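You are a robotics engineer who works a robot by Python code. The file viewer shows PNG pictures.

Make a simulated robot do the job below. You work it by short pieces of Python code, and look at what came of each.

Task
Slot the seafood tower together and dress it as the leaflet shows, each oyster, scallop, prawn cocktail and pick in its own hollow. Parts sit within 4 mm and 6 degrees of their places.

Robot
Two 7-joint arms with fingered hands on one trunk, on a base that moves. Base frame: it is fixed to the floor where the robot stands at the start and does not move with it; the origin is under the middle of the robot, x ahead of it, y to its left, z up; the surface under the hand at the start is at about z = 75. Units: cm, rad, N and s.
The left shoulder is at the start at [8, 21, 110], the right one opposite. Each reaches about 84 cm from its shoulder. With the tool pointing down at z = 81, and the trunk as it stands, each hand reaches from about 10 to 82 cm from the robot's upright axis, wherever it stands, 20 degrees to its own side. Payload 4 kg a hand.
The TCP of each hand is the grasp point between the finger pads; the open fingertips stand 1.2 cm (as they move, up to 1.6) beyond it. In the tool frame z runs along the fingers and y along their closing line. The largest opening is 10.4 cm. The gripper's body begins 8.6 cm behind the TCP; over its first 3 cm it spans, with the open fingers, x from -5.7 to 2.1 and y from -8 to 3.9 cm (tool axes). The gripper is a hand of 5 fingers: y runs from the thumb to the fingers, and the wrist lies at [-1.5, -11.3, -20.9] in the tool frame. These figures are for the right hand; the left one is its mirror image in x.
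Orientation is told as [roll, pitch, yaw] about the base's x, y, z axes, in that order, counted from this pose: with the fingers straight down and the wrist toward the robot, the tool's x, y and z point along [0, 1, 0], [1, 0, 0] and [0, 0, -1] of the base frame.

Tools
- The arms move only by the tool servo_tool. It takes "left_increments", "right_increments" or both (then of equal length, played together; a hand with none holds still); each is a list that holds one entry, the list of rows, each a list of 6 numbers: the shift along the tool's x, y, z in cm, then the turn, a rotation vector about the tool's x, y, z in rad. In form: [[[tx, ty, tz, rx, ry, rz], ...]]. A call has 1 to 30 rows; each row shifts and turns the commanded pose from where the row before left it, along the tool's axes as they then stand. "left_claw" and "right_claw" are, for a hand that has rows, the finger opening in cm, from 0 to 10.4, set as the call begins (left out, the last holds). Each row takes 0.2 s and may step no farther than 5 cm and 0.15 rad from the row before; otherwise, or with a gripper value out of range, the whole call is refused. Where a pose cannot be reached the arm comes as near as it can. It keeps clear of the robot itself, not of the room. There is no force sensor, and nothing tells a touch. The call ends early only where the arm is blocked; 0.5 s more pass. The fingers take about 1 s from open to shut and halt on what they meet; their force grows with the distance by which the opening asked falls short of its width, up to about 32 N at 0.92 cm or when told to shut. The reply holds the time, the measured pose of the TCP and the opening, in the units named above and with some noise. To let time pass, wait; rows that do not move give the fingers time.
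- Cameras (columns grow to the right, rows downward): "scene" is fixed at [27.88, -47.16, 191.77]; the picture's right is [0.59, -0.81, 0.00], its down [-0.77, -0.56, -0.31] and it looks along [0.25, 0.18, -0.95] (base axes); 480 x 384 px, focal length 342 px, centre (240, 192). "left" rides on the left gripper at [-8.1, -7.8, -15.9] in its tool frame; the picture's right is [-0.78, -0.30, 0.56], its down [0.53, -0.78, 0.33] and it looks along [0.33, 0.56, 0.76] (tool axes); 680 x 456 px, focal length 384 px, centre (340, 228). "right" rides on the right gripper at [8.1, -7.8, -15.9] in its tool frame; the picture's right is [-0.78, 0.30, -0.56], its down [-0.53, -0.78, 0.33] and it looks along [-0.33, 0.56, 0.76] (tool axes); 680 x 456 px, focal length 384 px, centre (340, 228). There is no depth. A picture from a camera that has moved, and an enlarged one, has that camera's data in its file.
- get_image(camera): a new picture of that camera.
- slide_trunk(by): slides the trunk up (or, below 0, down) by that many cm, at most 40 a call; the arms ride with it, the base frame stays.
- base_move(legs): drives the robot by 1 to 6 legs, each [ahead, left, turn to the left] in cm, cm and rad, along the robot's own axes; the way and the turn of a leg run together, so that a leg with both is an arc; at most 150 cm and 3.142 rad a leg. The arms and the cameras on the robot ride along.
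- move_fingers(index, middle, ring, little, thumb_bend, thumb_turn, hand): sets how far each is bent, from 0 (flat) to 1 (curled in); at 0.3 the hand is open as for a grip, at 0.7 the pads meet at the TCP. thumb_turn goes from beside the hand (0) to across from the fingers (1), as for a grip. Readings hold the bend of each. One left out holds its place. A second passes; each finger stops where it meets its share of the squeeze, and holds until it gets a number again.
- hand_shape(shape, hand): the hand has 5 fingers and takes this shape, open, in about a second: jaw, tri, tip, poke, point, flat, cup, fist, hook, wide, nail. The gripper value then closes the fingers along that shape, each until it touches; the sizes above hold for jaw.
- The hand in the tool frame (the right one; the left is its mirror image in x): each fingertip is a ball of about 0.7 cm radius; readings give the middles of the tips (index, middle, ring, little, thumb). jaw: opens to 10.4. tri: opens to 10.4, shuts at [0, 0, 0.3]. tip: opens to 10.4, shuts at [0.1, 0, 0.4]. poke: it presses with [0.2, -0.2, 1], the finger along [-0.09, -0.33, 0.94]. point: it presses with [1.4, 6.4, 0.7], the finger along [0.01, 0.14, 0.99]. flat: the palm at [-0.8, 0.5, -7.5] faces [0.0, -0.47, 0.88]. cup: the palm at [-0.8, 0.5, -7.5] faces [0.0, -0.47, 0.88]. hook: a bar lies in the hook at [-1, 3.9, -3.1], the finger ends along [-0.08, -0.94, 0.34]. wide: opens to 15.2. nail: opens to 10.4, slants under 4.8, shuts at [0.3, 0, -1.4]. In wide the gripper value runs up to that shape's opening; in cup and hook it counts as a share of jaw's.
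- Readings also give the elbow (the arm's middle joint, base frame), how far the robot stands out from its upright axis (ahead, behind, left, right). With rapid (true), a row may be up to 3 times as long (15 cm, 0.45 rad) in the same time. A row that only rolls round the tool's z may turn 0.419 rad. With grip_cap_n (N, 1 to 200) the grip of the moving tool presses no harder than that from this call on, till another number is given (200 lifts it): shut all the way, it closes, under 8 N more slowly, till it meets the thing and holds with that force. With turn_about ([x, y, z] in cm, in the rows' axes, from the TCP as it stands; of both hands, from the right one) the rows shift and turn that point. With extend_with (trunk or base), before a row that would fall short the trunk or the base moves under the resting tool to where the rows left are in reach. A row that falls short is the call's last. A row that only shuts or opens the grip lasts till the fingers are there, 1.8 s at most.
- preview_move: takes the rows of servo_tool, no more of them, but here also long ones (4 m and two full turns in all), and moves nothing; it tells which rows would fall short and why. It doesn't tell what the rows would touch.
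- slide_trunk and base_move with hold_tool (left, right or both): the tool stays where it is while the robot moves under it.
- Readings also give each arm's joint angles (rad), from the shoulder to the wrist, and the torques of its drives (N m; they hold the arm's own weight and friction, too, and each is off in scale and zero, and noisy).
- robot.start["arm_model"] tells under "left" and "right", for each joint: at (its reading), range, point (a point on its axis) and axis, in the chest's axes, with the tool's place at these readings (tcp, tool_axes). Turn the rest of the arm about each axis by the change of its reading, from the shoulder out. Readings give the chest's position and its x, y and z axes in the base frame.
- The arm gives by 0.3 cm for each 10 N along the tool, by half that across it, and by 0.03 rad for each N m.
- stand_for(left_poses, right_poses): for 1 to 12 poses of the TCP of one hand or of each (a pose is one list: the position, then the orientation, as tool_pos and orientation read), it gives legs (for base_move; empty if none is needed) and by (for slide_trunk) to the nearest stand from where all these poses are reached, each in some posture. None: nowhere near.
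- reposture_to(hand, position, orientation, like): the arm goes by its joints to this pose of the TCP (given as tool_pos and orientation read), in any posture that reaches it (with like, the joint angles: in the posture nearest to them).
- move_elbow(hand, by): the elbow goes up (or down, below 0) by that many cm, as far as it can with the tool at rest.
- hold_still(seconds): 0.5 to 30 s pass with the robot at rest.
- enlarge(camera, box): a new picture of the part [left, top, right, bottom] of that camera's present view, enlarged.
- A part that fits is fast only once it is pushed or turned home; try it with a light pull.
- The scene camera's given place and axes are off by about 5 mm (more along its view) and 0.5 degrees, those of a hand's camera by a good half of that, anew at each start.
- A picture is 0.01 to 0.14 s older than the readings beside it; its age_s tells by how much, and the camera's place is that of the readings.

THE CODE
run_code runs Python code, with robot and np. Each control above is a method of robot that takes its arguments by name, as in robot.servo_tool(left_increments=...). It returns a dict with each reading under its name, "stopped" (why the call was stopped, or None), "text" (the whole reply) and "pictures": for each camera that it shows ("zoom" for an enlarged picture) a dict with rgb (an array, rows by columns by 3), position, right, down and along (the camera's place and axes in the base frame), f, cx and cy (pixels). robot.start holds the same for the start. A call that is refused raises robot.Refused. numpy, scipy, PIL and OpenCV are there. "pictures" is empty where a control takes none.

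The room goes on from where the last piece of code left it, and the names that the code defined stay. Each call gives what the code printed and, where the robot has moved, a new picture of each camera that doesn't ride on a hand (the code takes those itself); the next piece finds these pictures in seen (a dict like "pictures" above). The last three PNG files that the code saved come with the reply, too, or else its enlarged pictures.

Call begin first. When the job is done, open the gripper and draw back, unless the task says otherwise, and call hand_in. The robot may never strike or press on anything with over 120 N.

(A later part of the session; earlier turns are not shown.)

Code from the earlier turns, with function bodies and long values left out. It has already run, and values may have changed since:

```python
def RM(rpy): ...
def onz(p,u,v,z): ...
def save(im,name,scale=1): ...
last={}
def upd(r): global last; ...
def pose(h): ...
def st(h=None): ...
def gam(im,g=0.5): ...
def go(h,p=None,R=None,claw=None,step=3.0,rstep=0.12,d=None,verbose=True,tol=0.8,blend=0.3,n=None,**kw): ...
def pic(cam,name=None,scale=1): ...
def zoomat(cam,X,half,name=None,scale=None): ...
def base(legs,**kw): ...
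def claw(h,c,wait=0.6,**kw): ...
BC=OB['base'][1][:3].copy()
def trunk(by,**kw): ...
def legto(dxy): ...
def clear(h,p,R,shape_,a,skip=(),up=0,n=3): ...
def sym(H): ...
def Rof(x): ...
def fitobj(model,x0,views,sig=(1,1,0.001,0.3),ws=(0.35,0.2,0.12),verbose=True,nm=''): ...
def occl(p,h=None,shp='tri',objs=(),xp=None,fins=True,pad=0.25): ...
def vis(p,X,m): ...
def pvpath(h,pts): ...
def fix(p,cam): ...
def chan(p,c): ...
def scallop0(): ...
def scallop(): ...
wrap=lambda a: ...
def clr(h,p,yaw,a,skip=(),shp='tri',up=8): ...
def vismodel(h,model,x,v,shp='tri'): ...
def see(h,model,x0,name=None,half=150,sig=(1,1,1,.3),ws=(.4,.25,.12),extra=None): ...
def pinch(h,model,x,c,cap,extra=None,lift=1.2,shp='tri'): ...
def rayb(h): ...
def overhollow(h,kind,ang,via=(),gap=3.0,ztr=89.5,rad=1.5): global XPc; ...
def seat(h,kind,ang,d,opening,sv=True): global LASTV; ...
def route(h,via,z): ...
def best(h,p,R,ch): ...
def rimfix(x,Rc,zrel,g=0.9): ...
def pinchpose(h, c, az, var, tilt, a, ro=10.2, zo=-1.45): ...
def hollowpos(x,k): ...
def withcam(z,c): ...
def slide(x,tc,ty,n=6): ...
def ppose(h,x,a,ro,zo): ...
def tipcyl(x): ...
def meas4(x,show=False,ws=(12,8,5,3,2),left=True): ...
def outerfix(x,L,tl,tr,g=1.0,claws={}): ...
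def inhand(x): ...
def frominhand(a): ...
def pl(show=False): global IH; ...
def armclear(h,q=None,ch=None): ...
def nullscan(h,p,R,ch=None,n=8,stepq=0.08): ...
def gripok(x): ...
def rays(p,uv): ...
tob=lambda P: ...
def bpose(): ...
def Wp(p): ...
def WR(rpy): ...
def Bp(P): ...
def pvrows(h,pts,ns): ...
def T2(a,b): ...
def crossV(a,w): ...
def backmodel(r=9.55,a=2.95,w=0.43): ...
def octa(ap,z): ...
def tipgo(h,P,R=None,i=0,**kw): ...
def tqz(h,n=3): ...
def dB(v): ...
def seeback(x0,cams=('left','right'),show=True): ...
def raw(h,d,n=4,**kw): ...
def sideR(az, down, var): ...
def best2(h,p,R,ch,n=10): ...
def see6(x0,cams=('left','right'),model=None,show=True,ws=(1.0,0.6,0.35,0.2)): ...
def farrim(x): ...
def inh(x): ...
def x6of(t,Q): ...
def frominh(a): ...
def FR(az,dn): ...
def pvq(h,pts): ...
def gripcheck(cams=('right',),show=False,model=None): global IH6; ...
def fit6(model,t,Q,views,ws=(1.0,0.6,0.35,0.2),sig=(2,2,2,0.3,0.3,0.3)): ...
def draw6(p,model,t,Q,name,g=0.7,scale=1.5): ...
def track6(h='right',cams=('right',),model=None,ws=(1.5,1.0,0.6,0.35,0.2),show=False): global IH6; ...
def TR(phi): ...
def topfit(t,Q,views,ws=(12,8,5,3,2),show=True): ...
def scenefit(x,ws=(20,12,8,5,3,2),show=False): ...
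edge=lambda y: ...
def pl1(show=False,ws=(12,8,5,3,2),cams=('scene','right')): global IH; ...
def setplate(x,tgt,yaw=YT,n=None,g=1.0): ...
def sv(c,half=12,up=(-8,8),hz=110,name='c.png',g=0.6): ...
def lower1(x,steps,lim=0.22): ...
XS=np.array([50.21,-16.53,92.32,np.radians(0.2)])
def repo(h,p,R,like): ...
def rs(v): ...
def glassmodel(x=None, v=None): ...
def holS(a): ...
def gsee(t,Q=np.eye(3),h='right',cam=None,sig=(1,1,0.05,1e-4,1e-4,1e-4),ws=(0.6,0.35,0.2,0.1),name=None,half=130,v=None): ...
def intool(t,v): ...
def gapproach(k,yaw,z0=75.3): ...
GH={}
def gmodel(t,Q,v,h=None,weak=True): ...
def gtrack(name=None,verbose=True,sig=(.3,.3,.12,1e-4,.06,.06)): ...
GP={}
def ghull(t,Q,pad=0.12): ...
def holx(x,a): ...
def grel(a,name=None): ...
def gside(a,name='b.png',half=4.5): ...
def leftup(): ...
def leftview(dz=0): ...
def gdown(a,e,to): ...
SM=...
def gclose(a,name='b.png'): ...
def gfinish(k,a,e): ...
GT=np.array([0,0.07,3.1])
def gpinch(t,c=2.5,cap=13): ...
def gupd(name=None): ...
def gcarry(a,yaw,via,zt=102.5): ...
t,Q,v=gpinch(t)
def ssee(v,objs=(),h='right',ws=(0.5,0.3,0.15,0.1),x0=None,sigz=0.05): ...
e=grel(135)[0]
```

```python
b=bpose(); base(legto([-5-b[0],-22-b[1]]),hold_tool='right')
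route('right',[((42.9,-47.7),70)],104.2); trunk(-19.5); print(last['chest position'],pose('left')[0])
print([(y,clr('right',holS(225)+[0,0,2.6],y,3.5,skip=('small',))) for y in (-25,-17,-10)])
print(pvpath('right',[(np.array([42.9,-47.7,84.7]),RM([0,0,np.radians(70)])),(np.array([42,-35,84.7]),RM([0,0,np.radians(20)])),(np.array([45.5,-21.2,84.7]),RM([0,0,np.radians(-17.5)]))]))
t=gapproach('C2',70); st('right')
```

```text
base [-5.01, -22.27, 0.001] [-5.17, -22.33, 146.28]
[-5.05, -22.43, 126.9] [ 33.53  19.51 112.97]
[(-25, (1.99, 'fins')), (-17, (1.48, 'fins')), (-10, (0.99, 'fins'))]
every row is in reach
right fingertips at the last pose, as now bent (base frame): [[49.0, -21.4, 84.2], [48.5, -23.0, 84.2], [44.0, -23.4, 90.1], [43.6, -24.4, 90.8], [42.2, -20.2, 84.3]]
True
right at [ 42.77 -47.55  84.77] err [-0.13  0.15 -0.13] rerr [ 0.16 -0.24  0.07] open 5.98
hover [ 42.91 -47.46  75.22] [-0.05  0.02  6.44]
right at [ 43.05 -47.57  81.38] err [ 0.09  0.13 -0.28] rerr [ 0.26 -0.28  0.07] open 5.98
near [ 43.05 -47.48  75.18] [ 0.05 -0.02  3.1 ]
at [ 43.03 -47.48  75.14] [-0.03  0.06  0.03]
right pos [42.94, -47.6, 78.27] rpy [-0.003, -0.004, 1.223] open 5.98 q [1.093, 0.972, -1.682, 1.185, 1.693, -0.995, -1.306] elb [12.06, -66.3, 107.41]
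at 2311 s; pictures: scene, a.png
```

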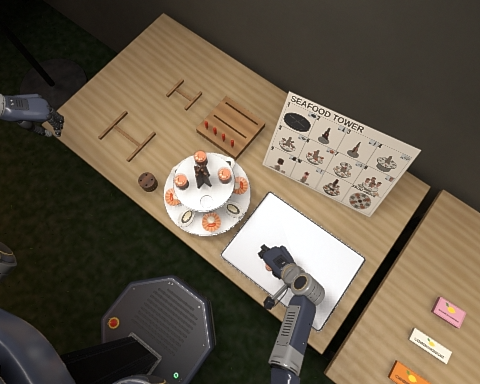

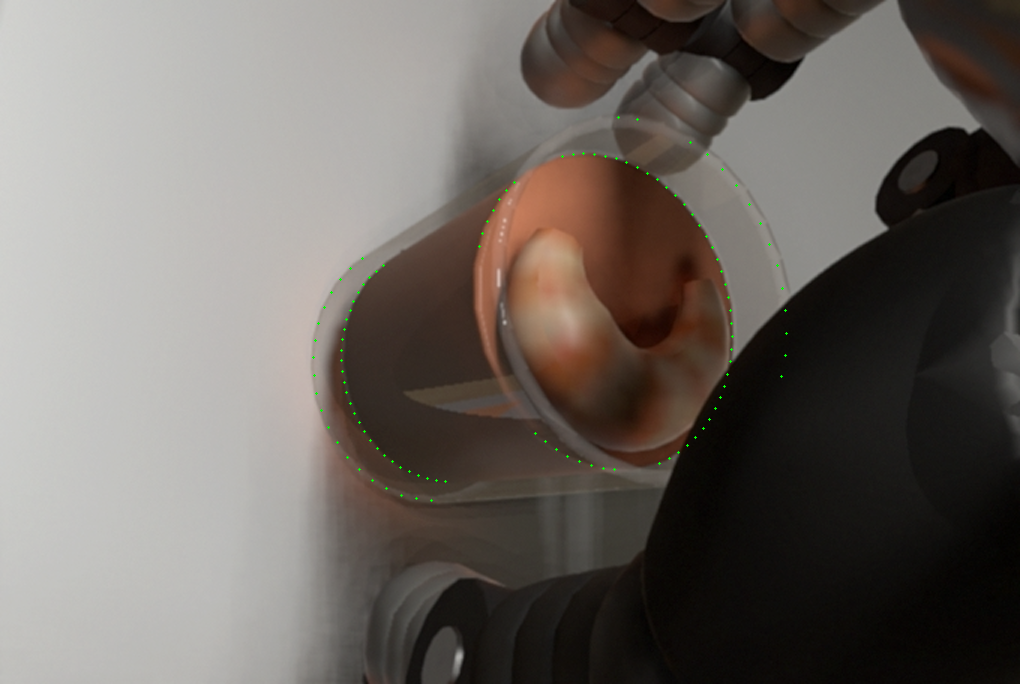

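```python
import inspect
t,Q,v=gpinch(t)
print(t,last['right_opening'],last['chest position'])
```

```text
right open 4.63 [0.52, 0.53, 0.95, 0.96, 0.53, 1.0] [[0.85, 2.94, 0.41], [-0.84, 3.03, 0.25], [-2.53, -0.73, -5.44], [-3.57, -0.79, -6.16], [-0.03, -3.12, 0.35]]
right open 3.3 [0.57, 0.58, 1.0, 1.0, 0.57, 1.0] [[0.82, 2.4, 0.38], [-0.88, 2.27, 0.41], [-2.45, -0.52, -6.59], [-3.67, -0.48, -7.05], [0.04, -2.42, 0.31]]
gripped [ 43.16 -47.34  75.11] [-0.08  0.32  3.14] [-0.1  1. ]
  glass foot [ 43.21 -47.3   76.43] in tool [-0.08  0.35  3.19] tilt [0.3 0.9] open 3.15 [[0.95, 2.42, 0.42], [-0.91, 2.36, 0.39], [-0.06, -2.38, 0.31]]
  glass foot [ 43.21 -47.3   76.42] in tool [-0.08  0.36  3.19] tilt [0.3 0.9] open 3.15 [[0.95, 2.42, 0.42], [-0.91, 2.36, 0.39], [-0.06, -2.38, 0.31]]
[ 43.21 -47.3   76.42] 3.15 [-5.05, -22.46, 125.03]
at 2318 s; pictures: scene, a.png
```

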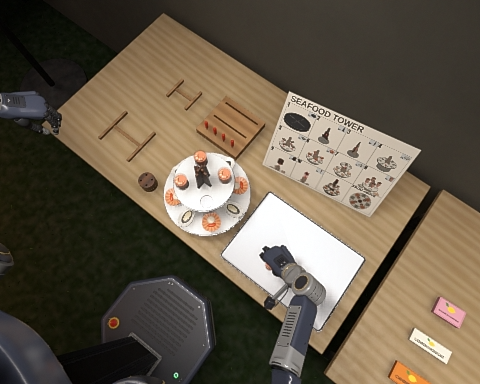

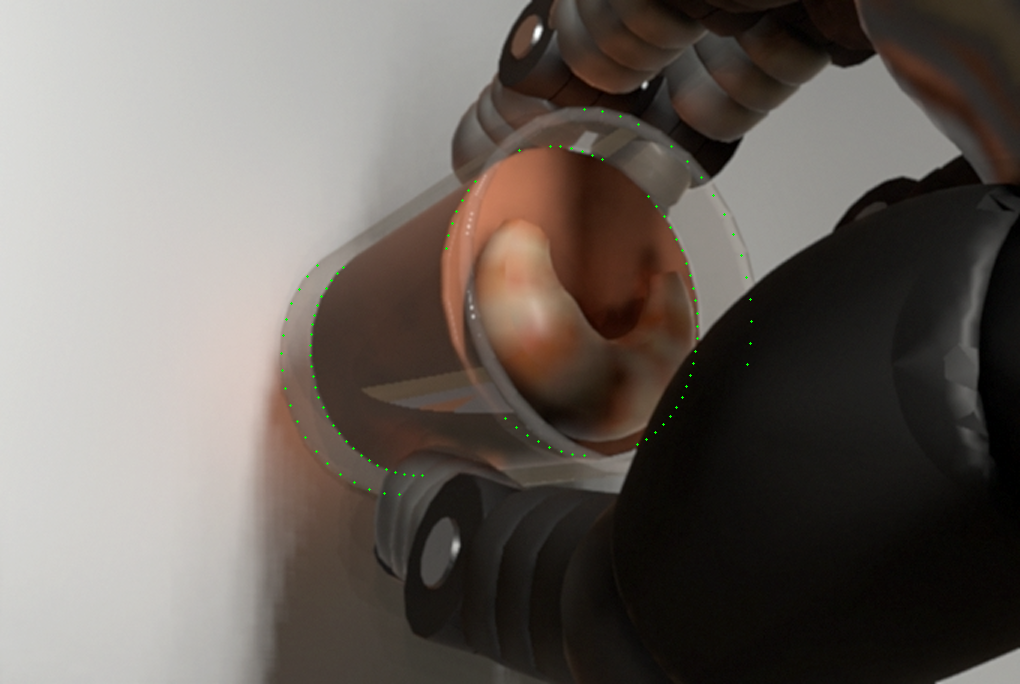

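```python
go('right',d=[0,0,4.0],step=1.0); gupd(); print(last['chest position'],last['trunk travel left (down, up)'],pose('right')[0])
a=225;yaw=-17.5;via=[((42,-35),20),((41,-26),-17.5)];zt=102.5
e=gcarry(225,-17.5,via)
print(last['chest position'],last['trunk travel left (down, up)'],pose('right')[0])
```

```text
right at [ 43.2  -47.54  83.67] err [ 0.24  0.16 -0.09] rerr [ 0.14 -0.29  0.07] open 3.15
  glass foot [ 43.42 -47.22  80.43] in tool [-0.09  0.36  3.24] tilt [0.7 1.4] open 3.15 [[0.95, 2.42, 0.42], [-0.91, 2.36, 0.39], [-0.06, -2.38, 0.31]]
[-5.06, -22.47, 125.03] [-62.4, 21.6] [ 43.2  -47.54  83.67]
  glass foot [ 43.47 -47.26  98.96] in tool [-0.08  0.33  3.25] tilt [1.9 1.6] open 3.17 [[0.77, 2.24, 0.43], [-0.85, 2.35, 0.4], [-0.05, -2.41, 0.27]]
every row is in reach
right fingertips at the last pose, as now bent (base frame): [[47.9, -20.8, 101.9], [47.4, -22.4, 101.9], [44.3, -23.2, 108.9], [43.8, -24.3, 109.4], [43.1, -20.3, 102.0]]
  glass foot [ 42.62 -34.84  99.42] in tool [-0.11  0.31  2.94] tilt [1.3 0.9] open 3.16 [[0.77, 2.24, 0.43], [-0.85, 2.35, 0.4], [0.06, -2.28, 0.35]]
  glass foot [ 41.35 -25.88  99.  ] in tool [-0.14  0.31  3.1 ] tilt [ 3.  -2.8] open 3.16 [[0.77, 2.24, 0.43], [-0.85, 2.35, 0.4], [0.06, -2.28, 0.35]]
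right at [ 45.42 -21.18 102.4 ] err [ 0.12 -0.19 -0.1 ] rerr [ 0.    0.   -0.15] open 3.09
  glass foot [ 45.64 -21.45  99.26] in tool [-0.17  0.31  3.14] tilt [ 3.4 -2.8] open 3.09 [[0.85, 2.24, 0.37], [-0.92, 2.29, 0.37], [0.06, -2.28, 0.35]]
  foot-hollow [ 0.2  -0.13  6.85] tilt [ 3.5 -2.8] in tool [-0.18  0.32  3.15] plate [-0.05 -0.16  0.08] open 3.09
[-4.85, -22.19, 143.65] [-81.2, 2.8] [ 45.4  -21.19 102.4 ]
at 2332 s; pictures: scene, c.png, a.png
```

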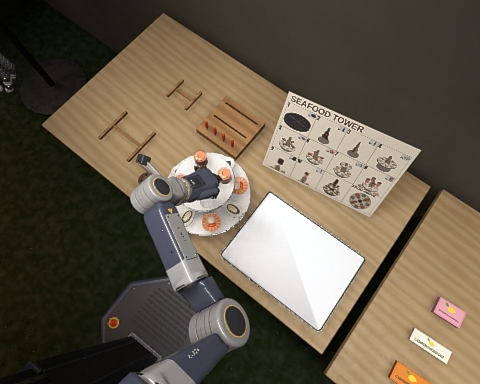

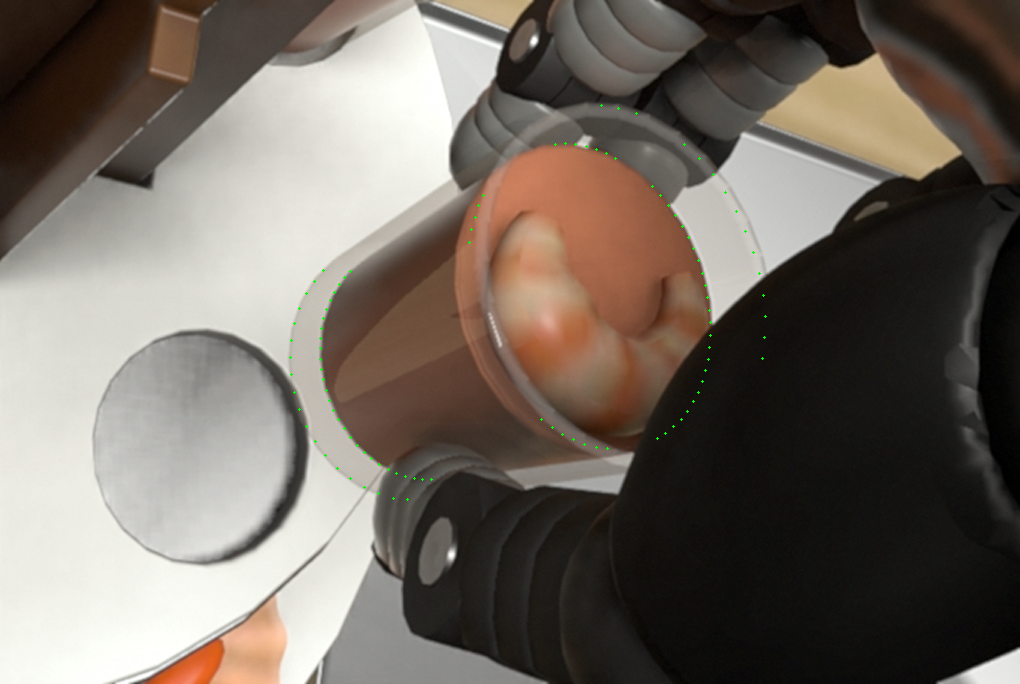

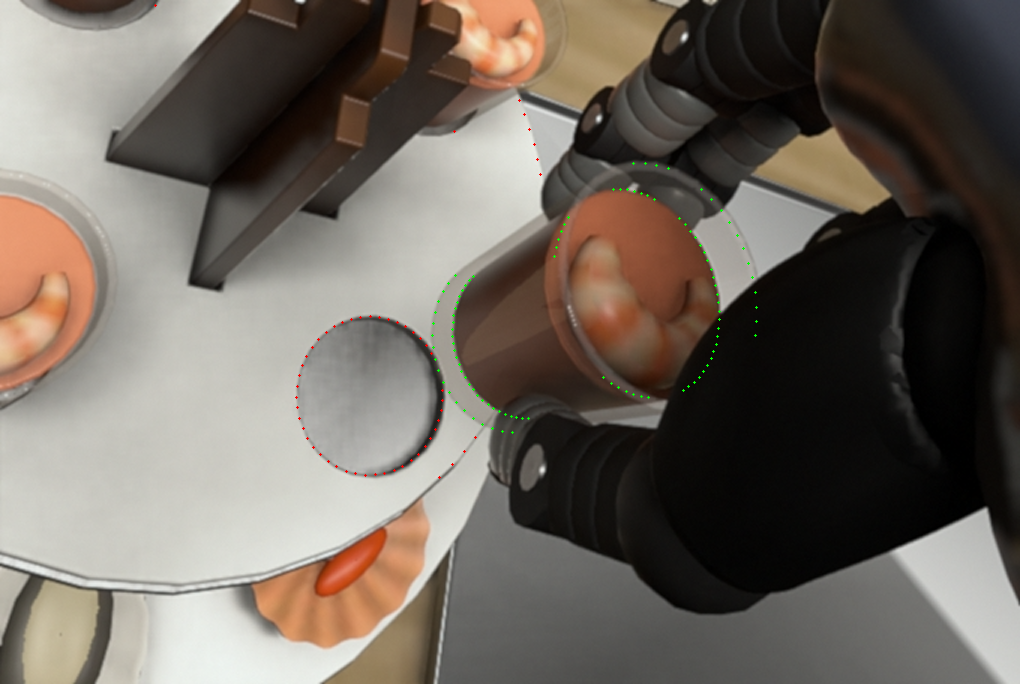

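```python
e=gdown(225,e,3.5)
e=gdown(225,e,1.2)
gclose(225)
```

```text
foot-hollow [-0.02 -0.06  3.43] tilt [ 3.1 -0.9] in tool [-0.27  0.36  3.16] plate [ 0.02 -0.14  0.04] open 3.06
  foot-hollow [-0.08 -0.12  1.23] tilt [ 3.3 -0.6] in tool [-0.3   0.35  3.16] plate [-0.03 -0.06  0.02] open 3.06
at 2336 s; pictures: scene, a.png, b.png
```

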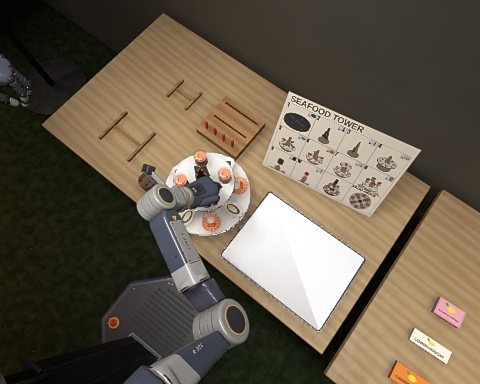

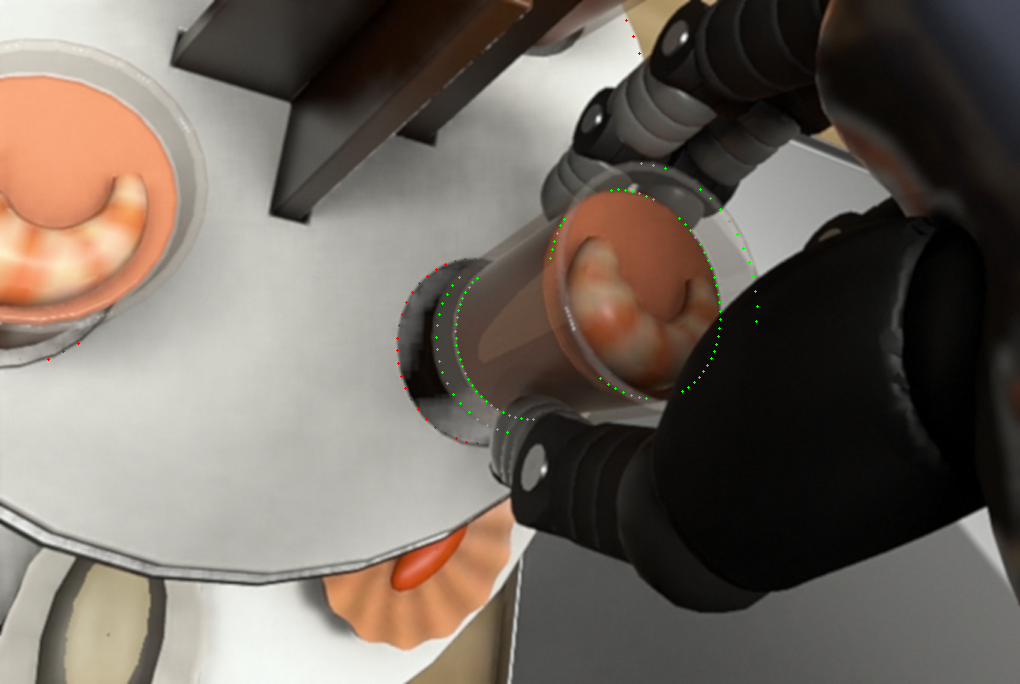

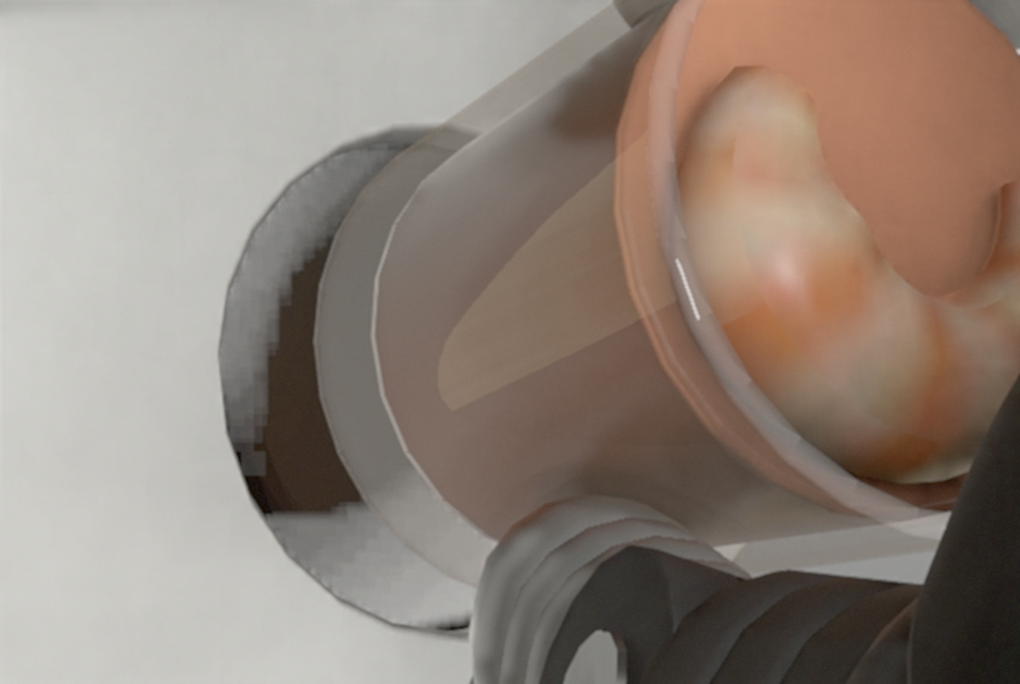

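```python
e=gdown(225,e,0.3)
gclose(225)
```

```text
foot-hollow [0.02 0.08 0.2 ] tilt [ 2.8 -1.1] in tool [-0.28  0.38  3.16] plate [ 0.07 -0.05  0.02] open 3.06
at 2338 s; pictures: scene, a.png, b.png
```

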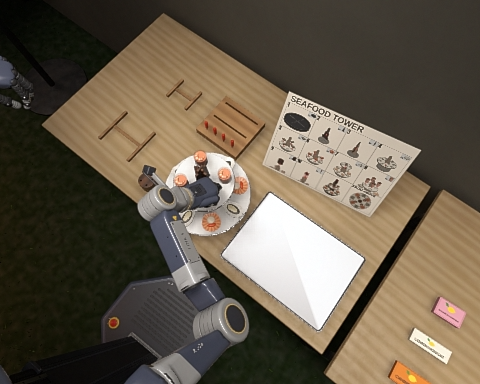

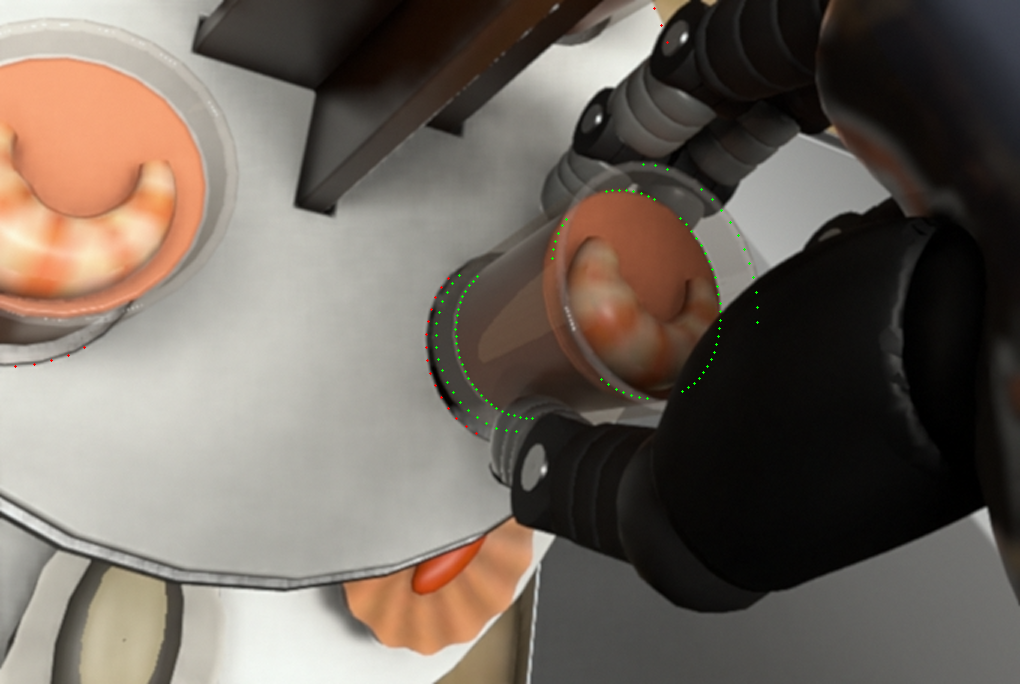

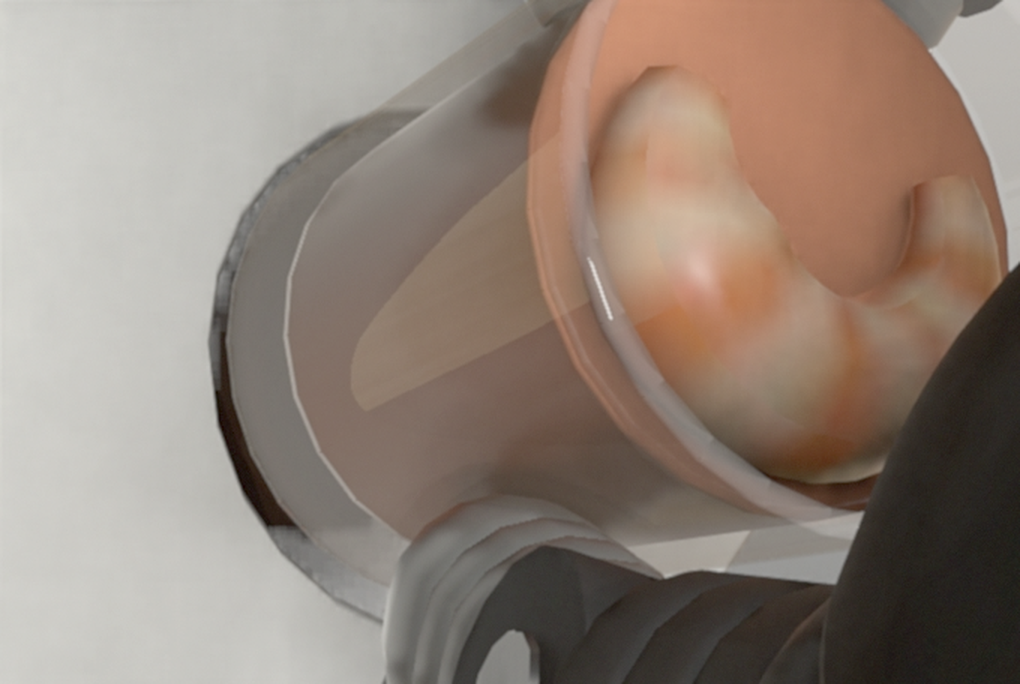

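```python
trunk(-0.42); upd(robot.hold_still(seconds=0.5)); e=grel(225,'a.png')[0]
gclose(225)
```

```text
foot-hollow [ 0.04  0.17 -0.08] tilt [ 2.4 -2.1] in tool [-0.19  0.39  3.16] plate [ 0.04 -0.17  0.01] open 3.06
at 2339 s; pictures: scene, a.png, b.png
```

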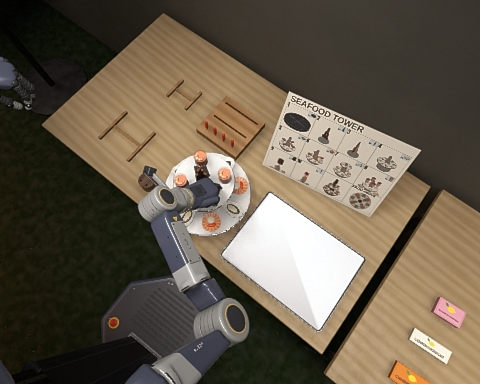

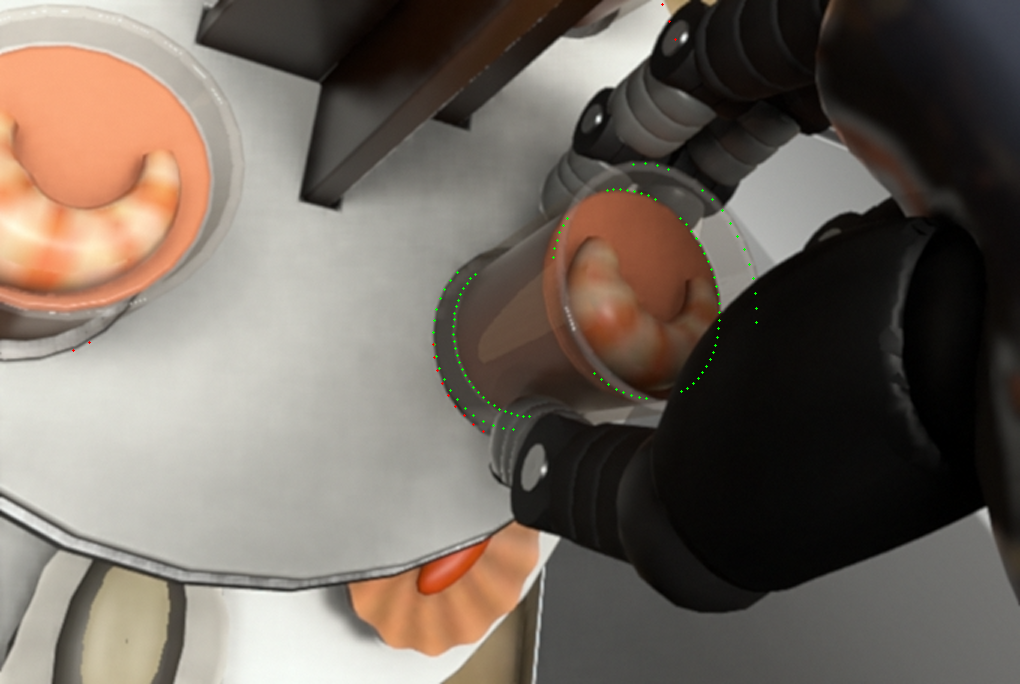

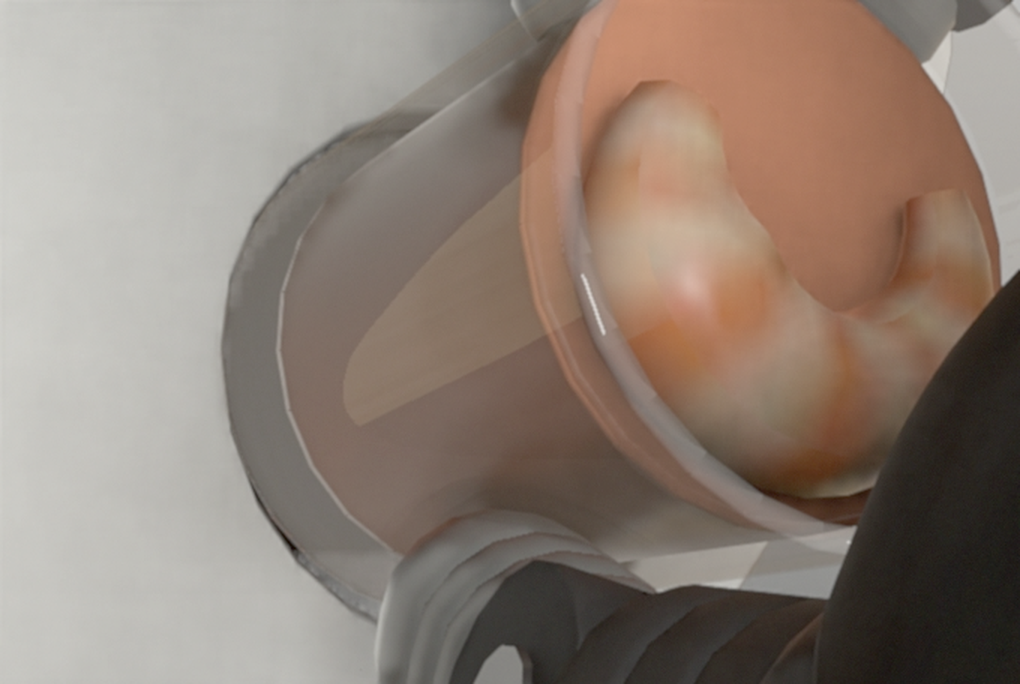

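```python
e[2]=-0.2
gfinish('C2',225,e); gclose(225,'c.png'); print(last['trunk travel left (down, up)'],pose('right')[0])
```

```text
glass foot [ 45.53 -21.29  91.92] in tool [-0.22  0.36  3.14] tilt [ 2.9 -2.6] open 3.1 [[0.85, 2.24, 0.37], [-0.92, 2.29, 0.37], [-0.09, -2.35, 0.28]]
right open 4.28 [0.53, 0.53, 0.95, 0.96, 0.53, 1.0] [[0.91, 2.88, 0.43], [-0.91, 2.88, 0.42], [-2.52, -0.72, -5.54], [-3.66, -0.76, -6.16], [0.01, -3.02, 0.36]]
right open 5.19 [0.49, 0.49, 0.95, 0.96, 0.51, 1.0] [[0.97, 3.42, 0.4], [-0.93, 3.37, 0.45], [-2.52, -0.72, -5.54], [-3.66, -0.76, -6.16], [-0.03, -3.48, 0.27]]
released: foot-hollow [-0.14  0.5  -0.42] tilt [ 0.8 -6.8]
[(1.34, 'fins'), (1.7, 'small'), (2.49, 'C3')]
[-74.0, 10.0] [ 45.21 -20.97  95.12]
at 2344 s; pictures: scene, b.png, c.png
```

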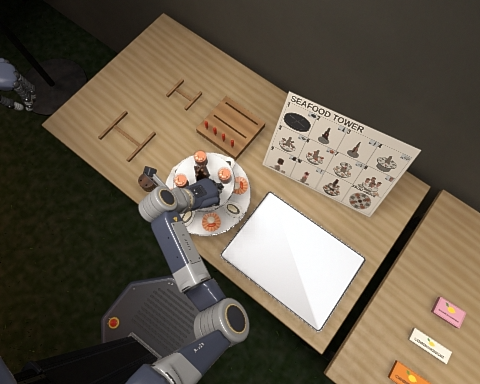

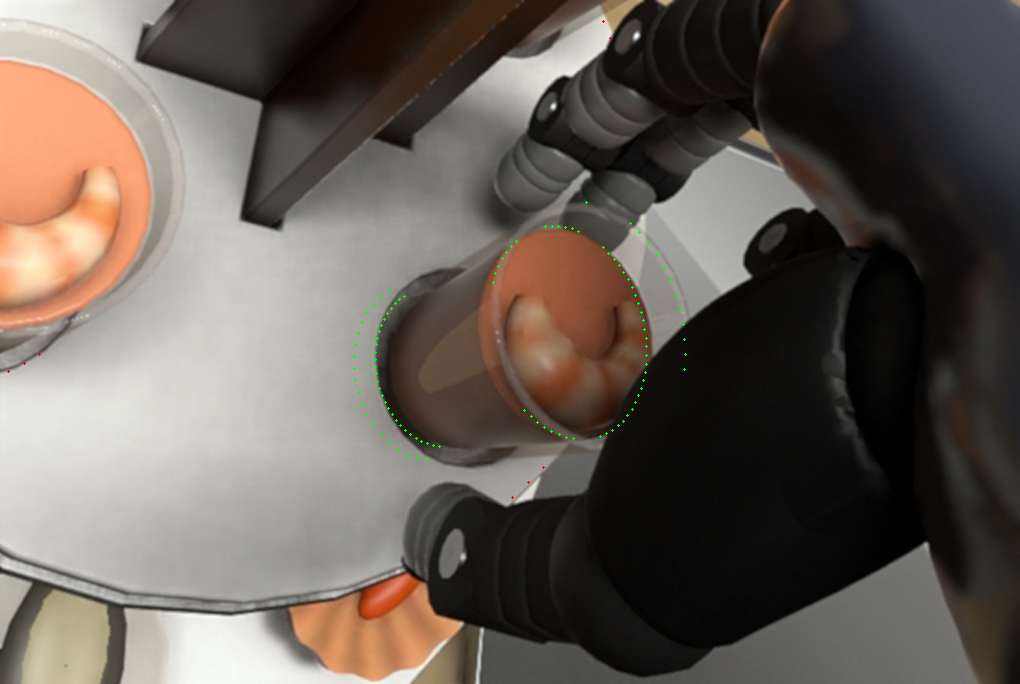

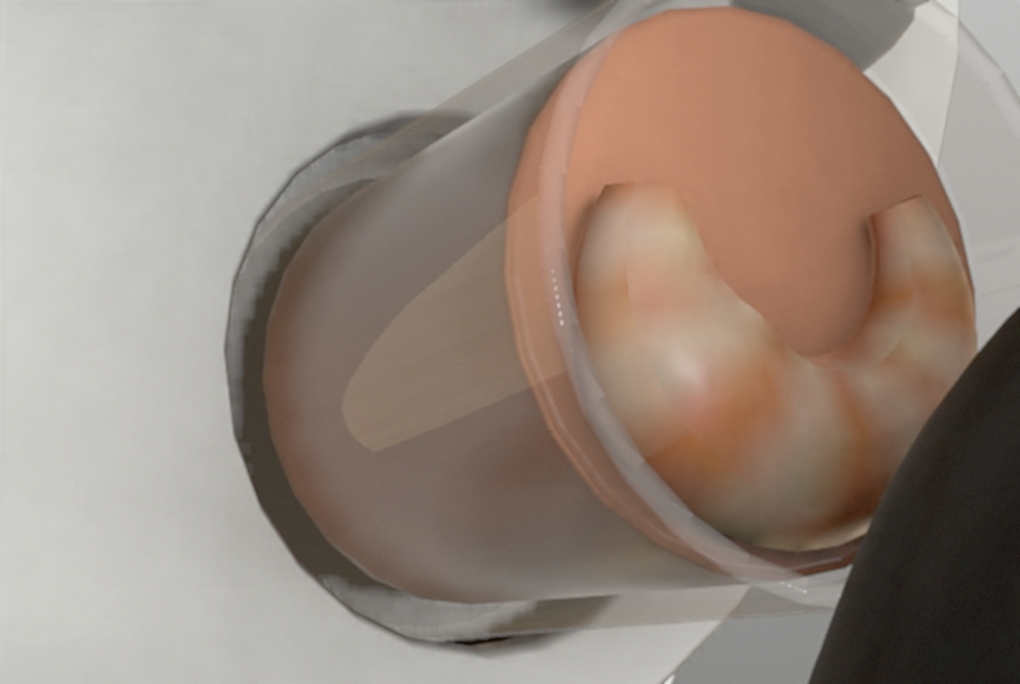

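```python
trunk(4.5); trunk(4.5); print(pose('right')[0]); 
v=pic('right'); save(gam(v['rgb'],0.6),'a.png',1.5)
go('right',d=[0,0,3],step=1.5)
v=pic('right'); save(gam(v['rgb'],0.6),'b.png',1.5)
print(last['text'][-900:])
```

```text
[ 45.28 -20.94 103.95]
right at [ 45.28 -20.68 107.18] err [ 0.05  0.16 -0.06] rerr [ 0.   0.  -0.1] open 5.19
1.635, -1.691, -0.557]
left_joint torques: [-2.5, 12.25, 2.88, 0.47, 0.46, 0.86, -0.23]
left_elbow: [1.11, 26.38, 133.8]
right_tool_pos: [45.28, -20.68, 107.18]
right_orientation: [0.0, 0.0, -0.308]
right_opening: 5.19
right_shape: tri
right_bend: [0.49, 0.49, 0.95, 0.96, 0.51, 1.0]
right_fingertips: [[0.97, 3.42, 0.4], [-0.93, 3.37, 0.45], [-2.52, -0.72, -5.54], [-3.66, -0.76, -6.16], [-0.03, -3.48, 0.27]]
right_joint angles: [0.037, 0.735, -1.175, 1.407, 0.035, -1.593, 1.382]
right_joint torques: [0.76, 11.11, 2.95, 4.82, -0.92, 0.23, -0.08]
right_elbow: [22.02, -46.02, 122.22]
right joints allow a turn about the tool's z of: [1.745, -2.967]
trunk travel left (down, up): [-83.0, 1.0]
robot x, y, heading: [-4.99, -22.27, 0.001]
stands out: [56.9, 27.0, 55.3, 30.0]
chest position: [-5.06, -22.17, 145.37]
chest axes: [[1.0, -0.0023, -0.0021], [0.0023, 1.0, -0.0015], [0.0021, 0.0015, 1.0]]
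at 2347 s; pictures: scene, a.png, b.png
```

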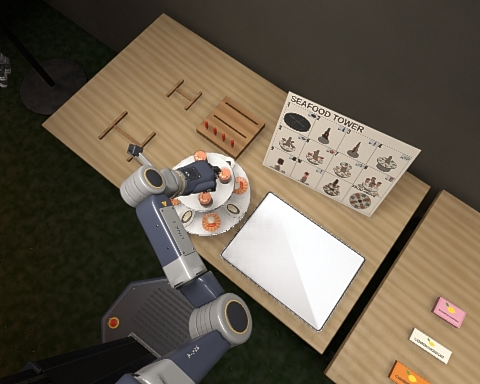

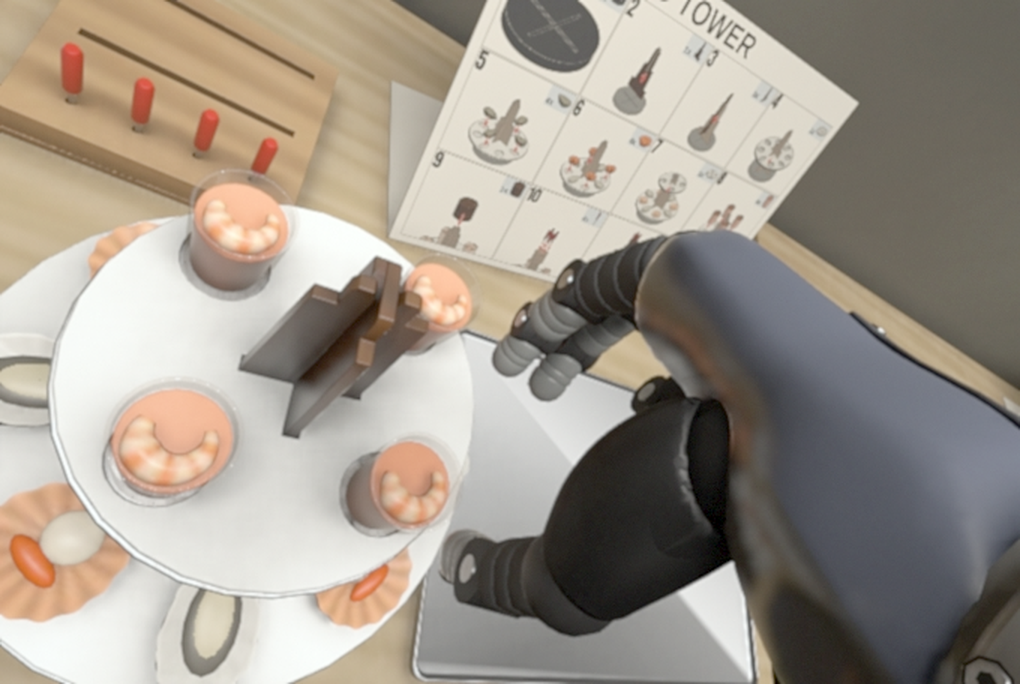

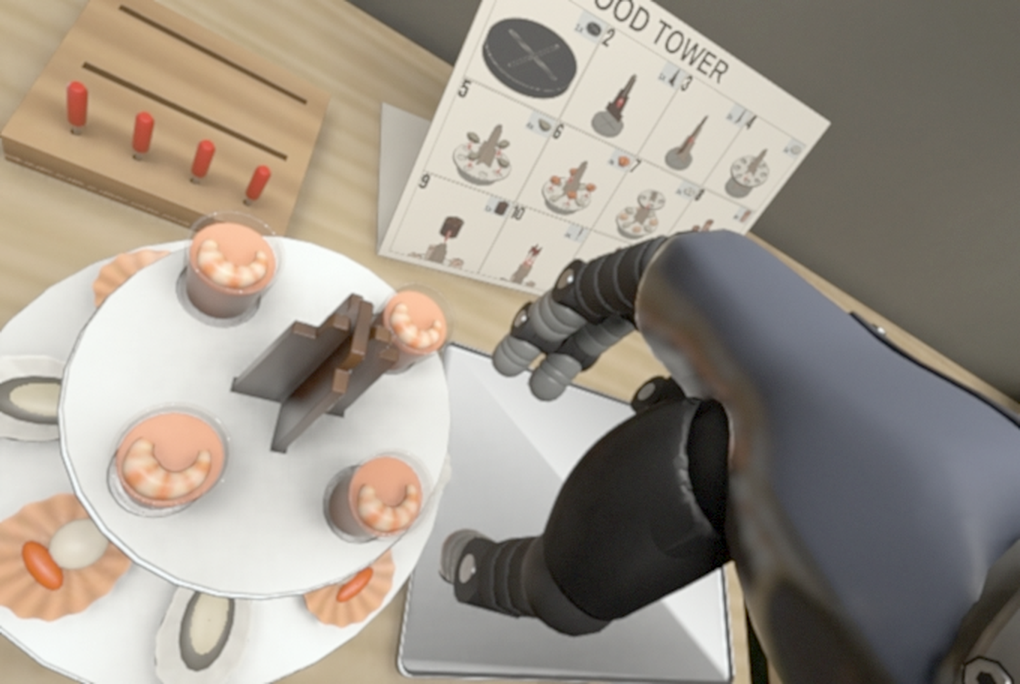

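```python
v=zoomat('right',np.array([50.11,-16.49,102.3]),55); save(gam(v['rgb'],0.55),'a.png',1.5); VT1=v
r=robot.enlarge(camera='right',box=[250,110,400,210]); save(r['pictures']['zoom']['rgb'],'b.png',1.5)
v=zoomat('right',np.array([70.5,-6.4,80]),90); save(gam(v['rgb'],0.7),'c.png',1.5); VP1=v
```

```text
at 2347 s; pictures: a.png, b.png, c.png
```

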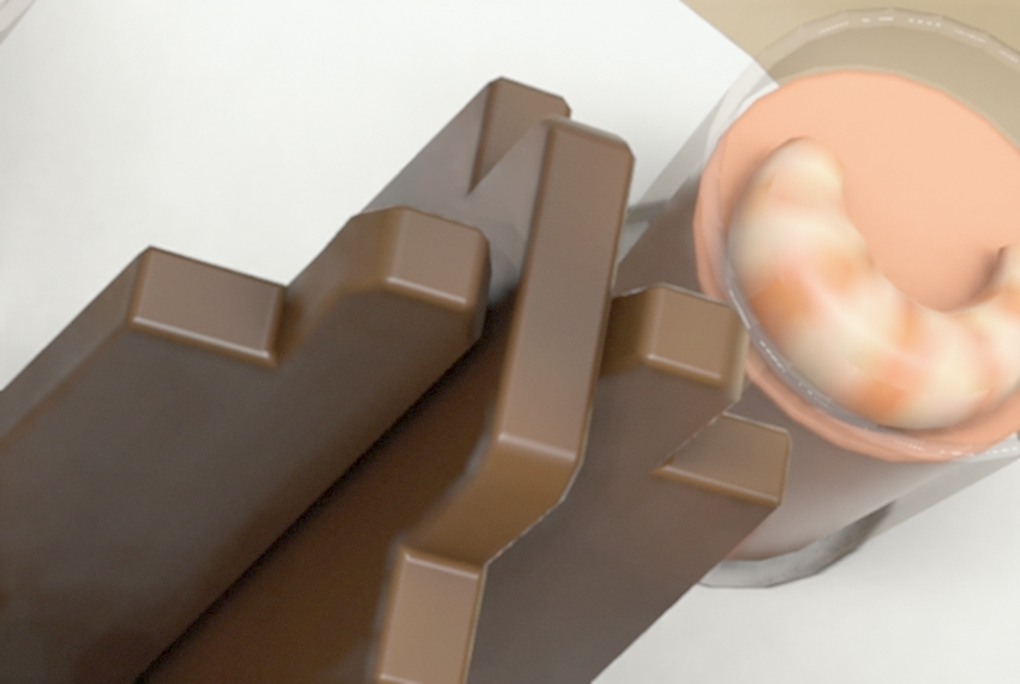

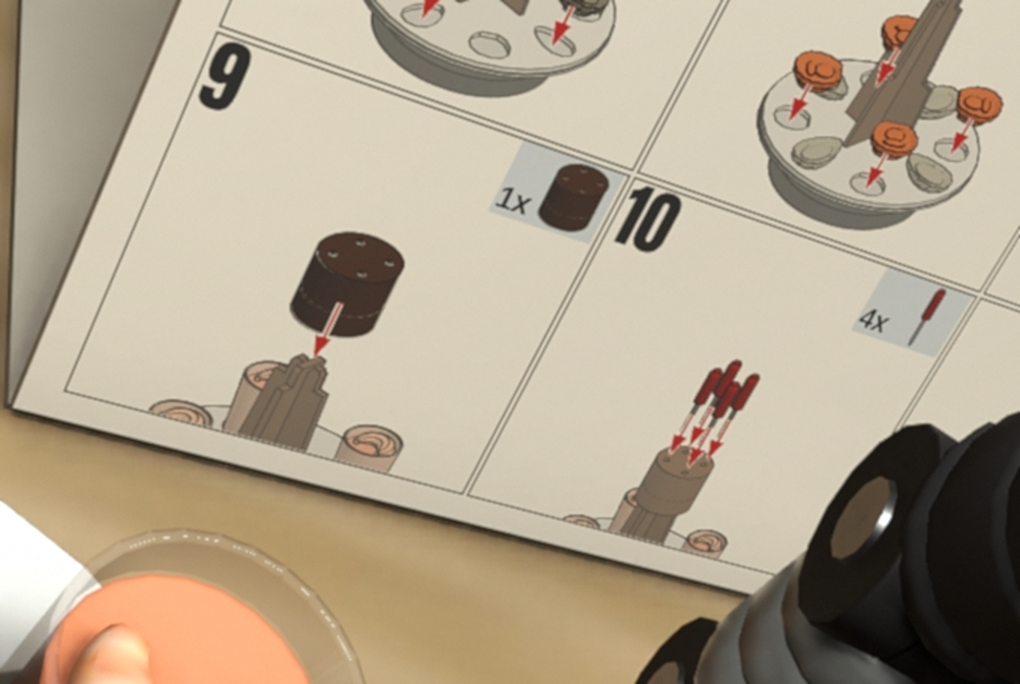

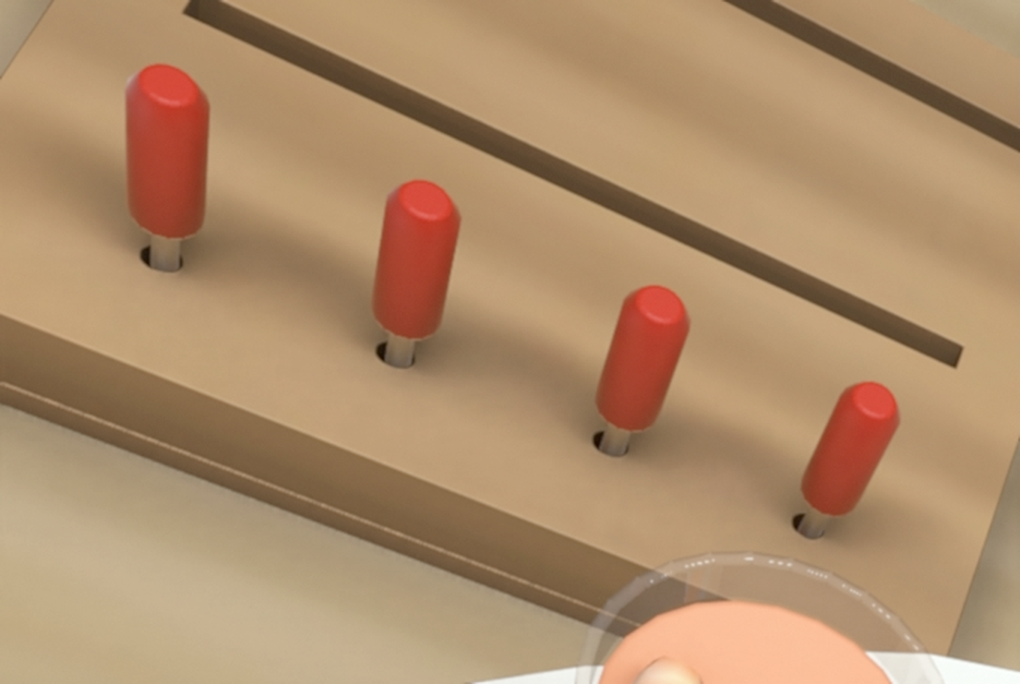

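```python
def pts(v,L,z,s=1.5): return np.array([onz(v,u/s,w/s,z) for u,w in L])
try:
    for nm,L,z in [('Btop',[(548,122),(631,145),(578,458),(500,437)],103.05),('Aleft',[(405,208),(480,228),(467,305),(385,280)],103.05),('Aright',[(660,285),(735,307),(722,382),(643,357)],103.05),
      ('shL',[(152,248),(287,286),(272,362),(130,322)],101.45),('shR',[(790,432),(778,503),(665,467)],101.45),('shN',[(405,548),(487,568),(380,678)],101.45),('shF',[(498,78),(568,100)],101.45)]:
        print(nm,(pts(VT1,L,z)[:,:2]-BC[:2]).round(2).tolist())
except Exception as ex: print(ex)
```

```text
Btop [[1.18, 0.24], [1.21, -0.3], [-0.97, -0.32], [-0.97, 0.17]]
Aleft [[0.31, 1.0], [0.33, 0.53], [-0.2, 0.52], [-0.19, 1.03]]
Aright [[0.32, -0.64], [0.33, -1.15], [-0.2, -1.14], [-0.19, -0.61]]
shL [[0.32, 2.09], [0.33, 1.24], [-0.21, 1.23], [-0.21, 2.11]]
shR [[0.34, -2.23], [-0.19, -2.22], [-0.16, -1.4]]
shN [[-1.19, 0.18], [-1.18, -0.35], [-2.07, 0.18]]
shF [[2.25, 0.18], [2.26, -0.31]]
at 2347 s; pictures: none, as the robot has not moved
```

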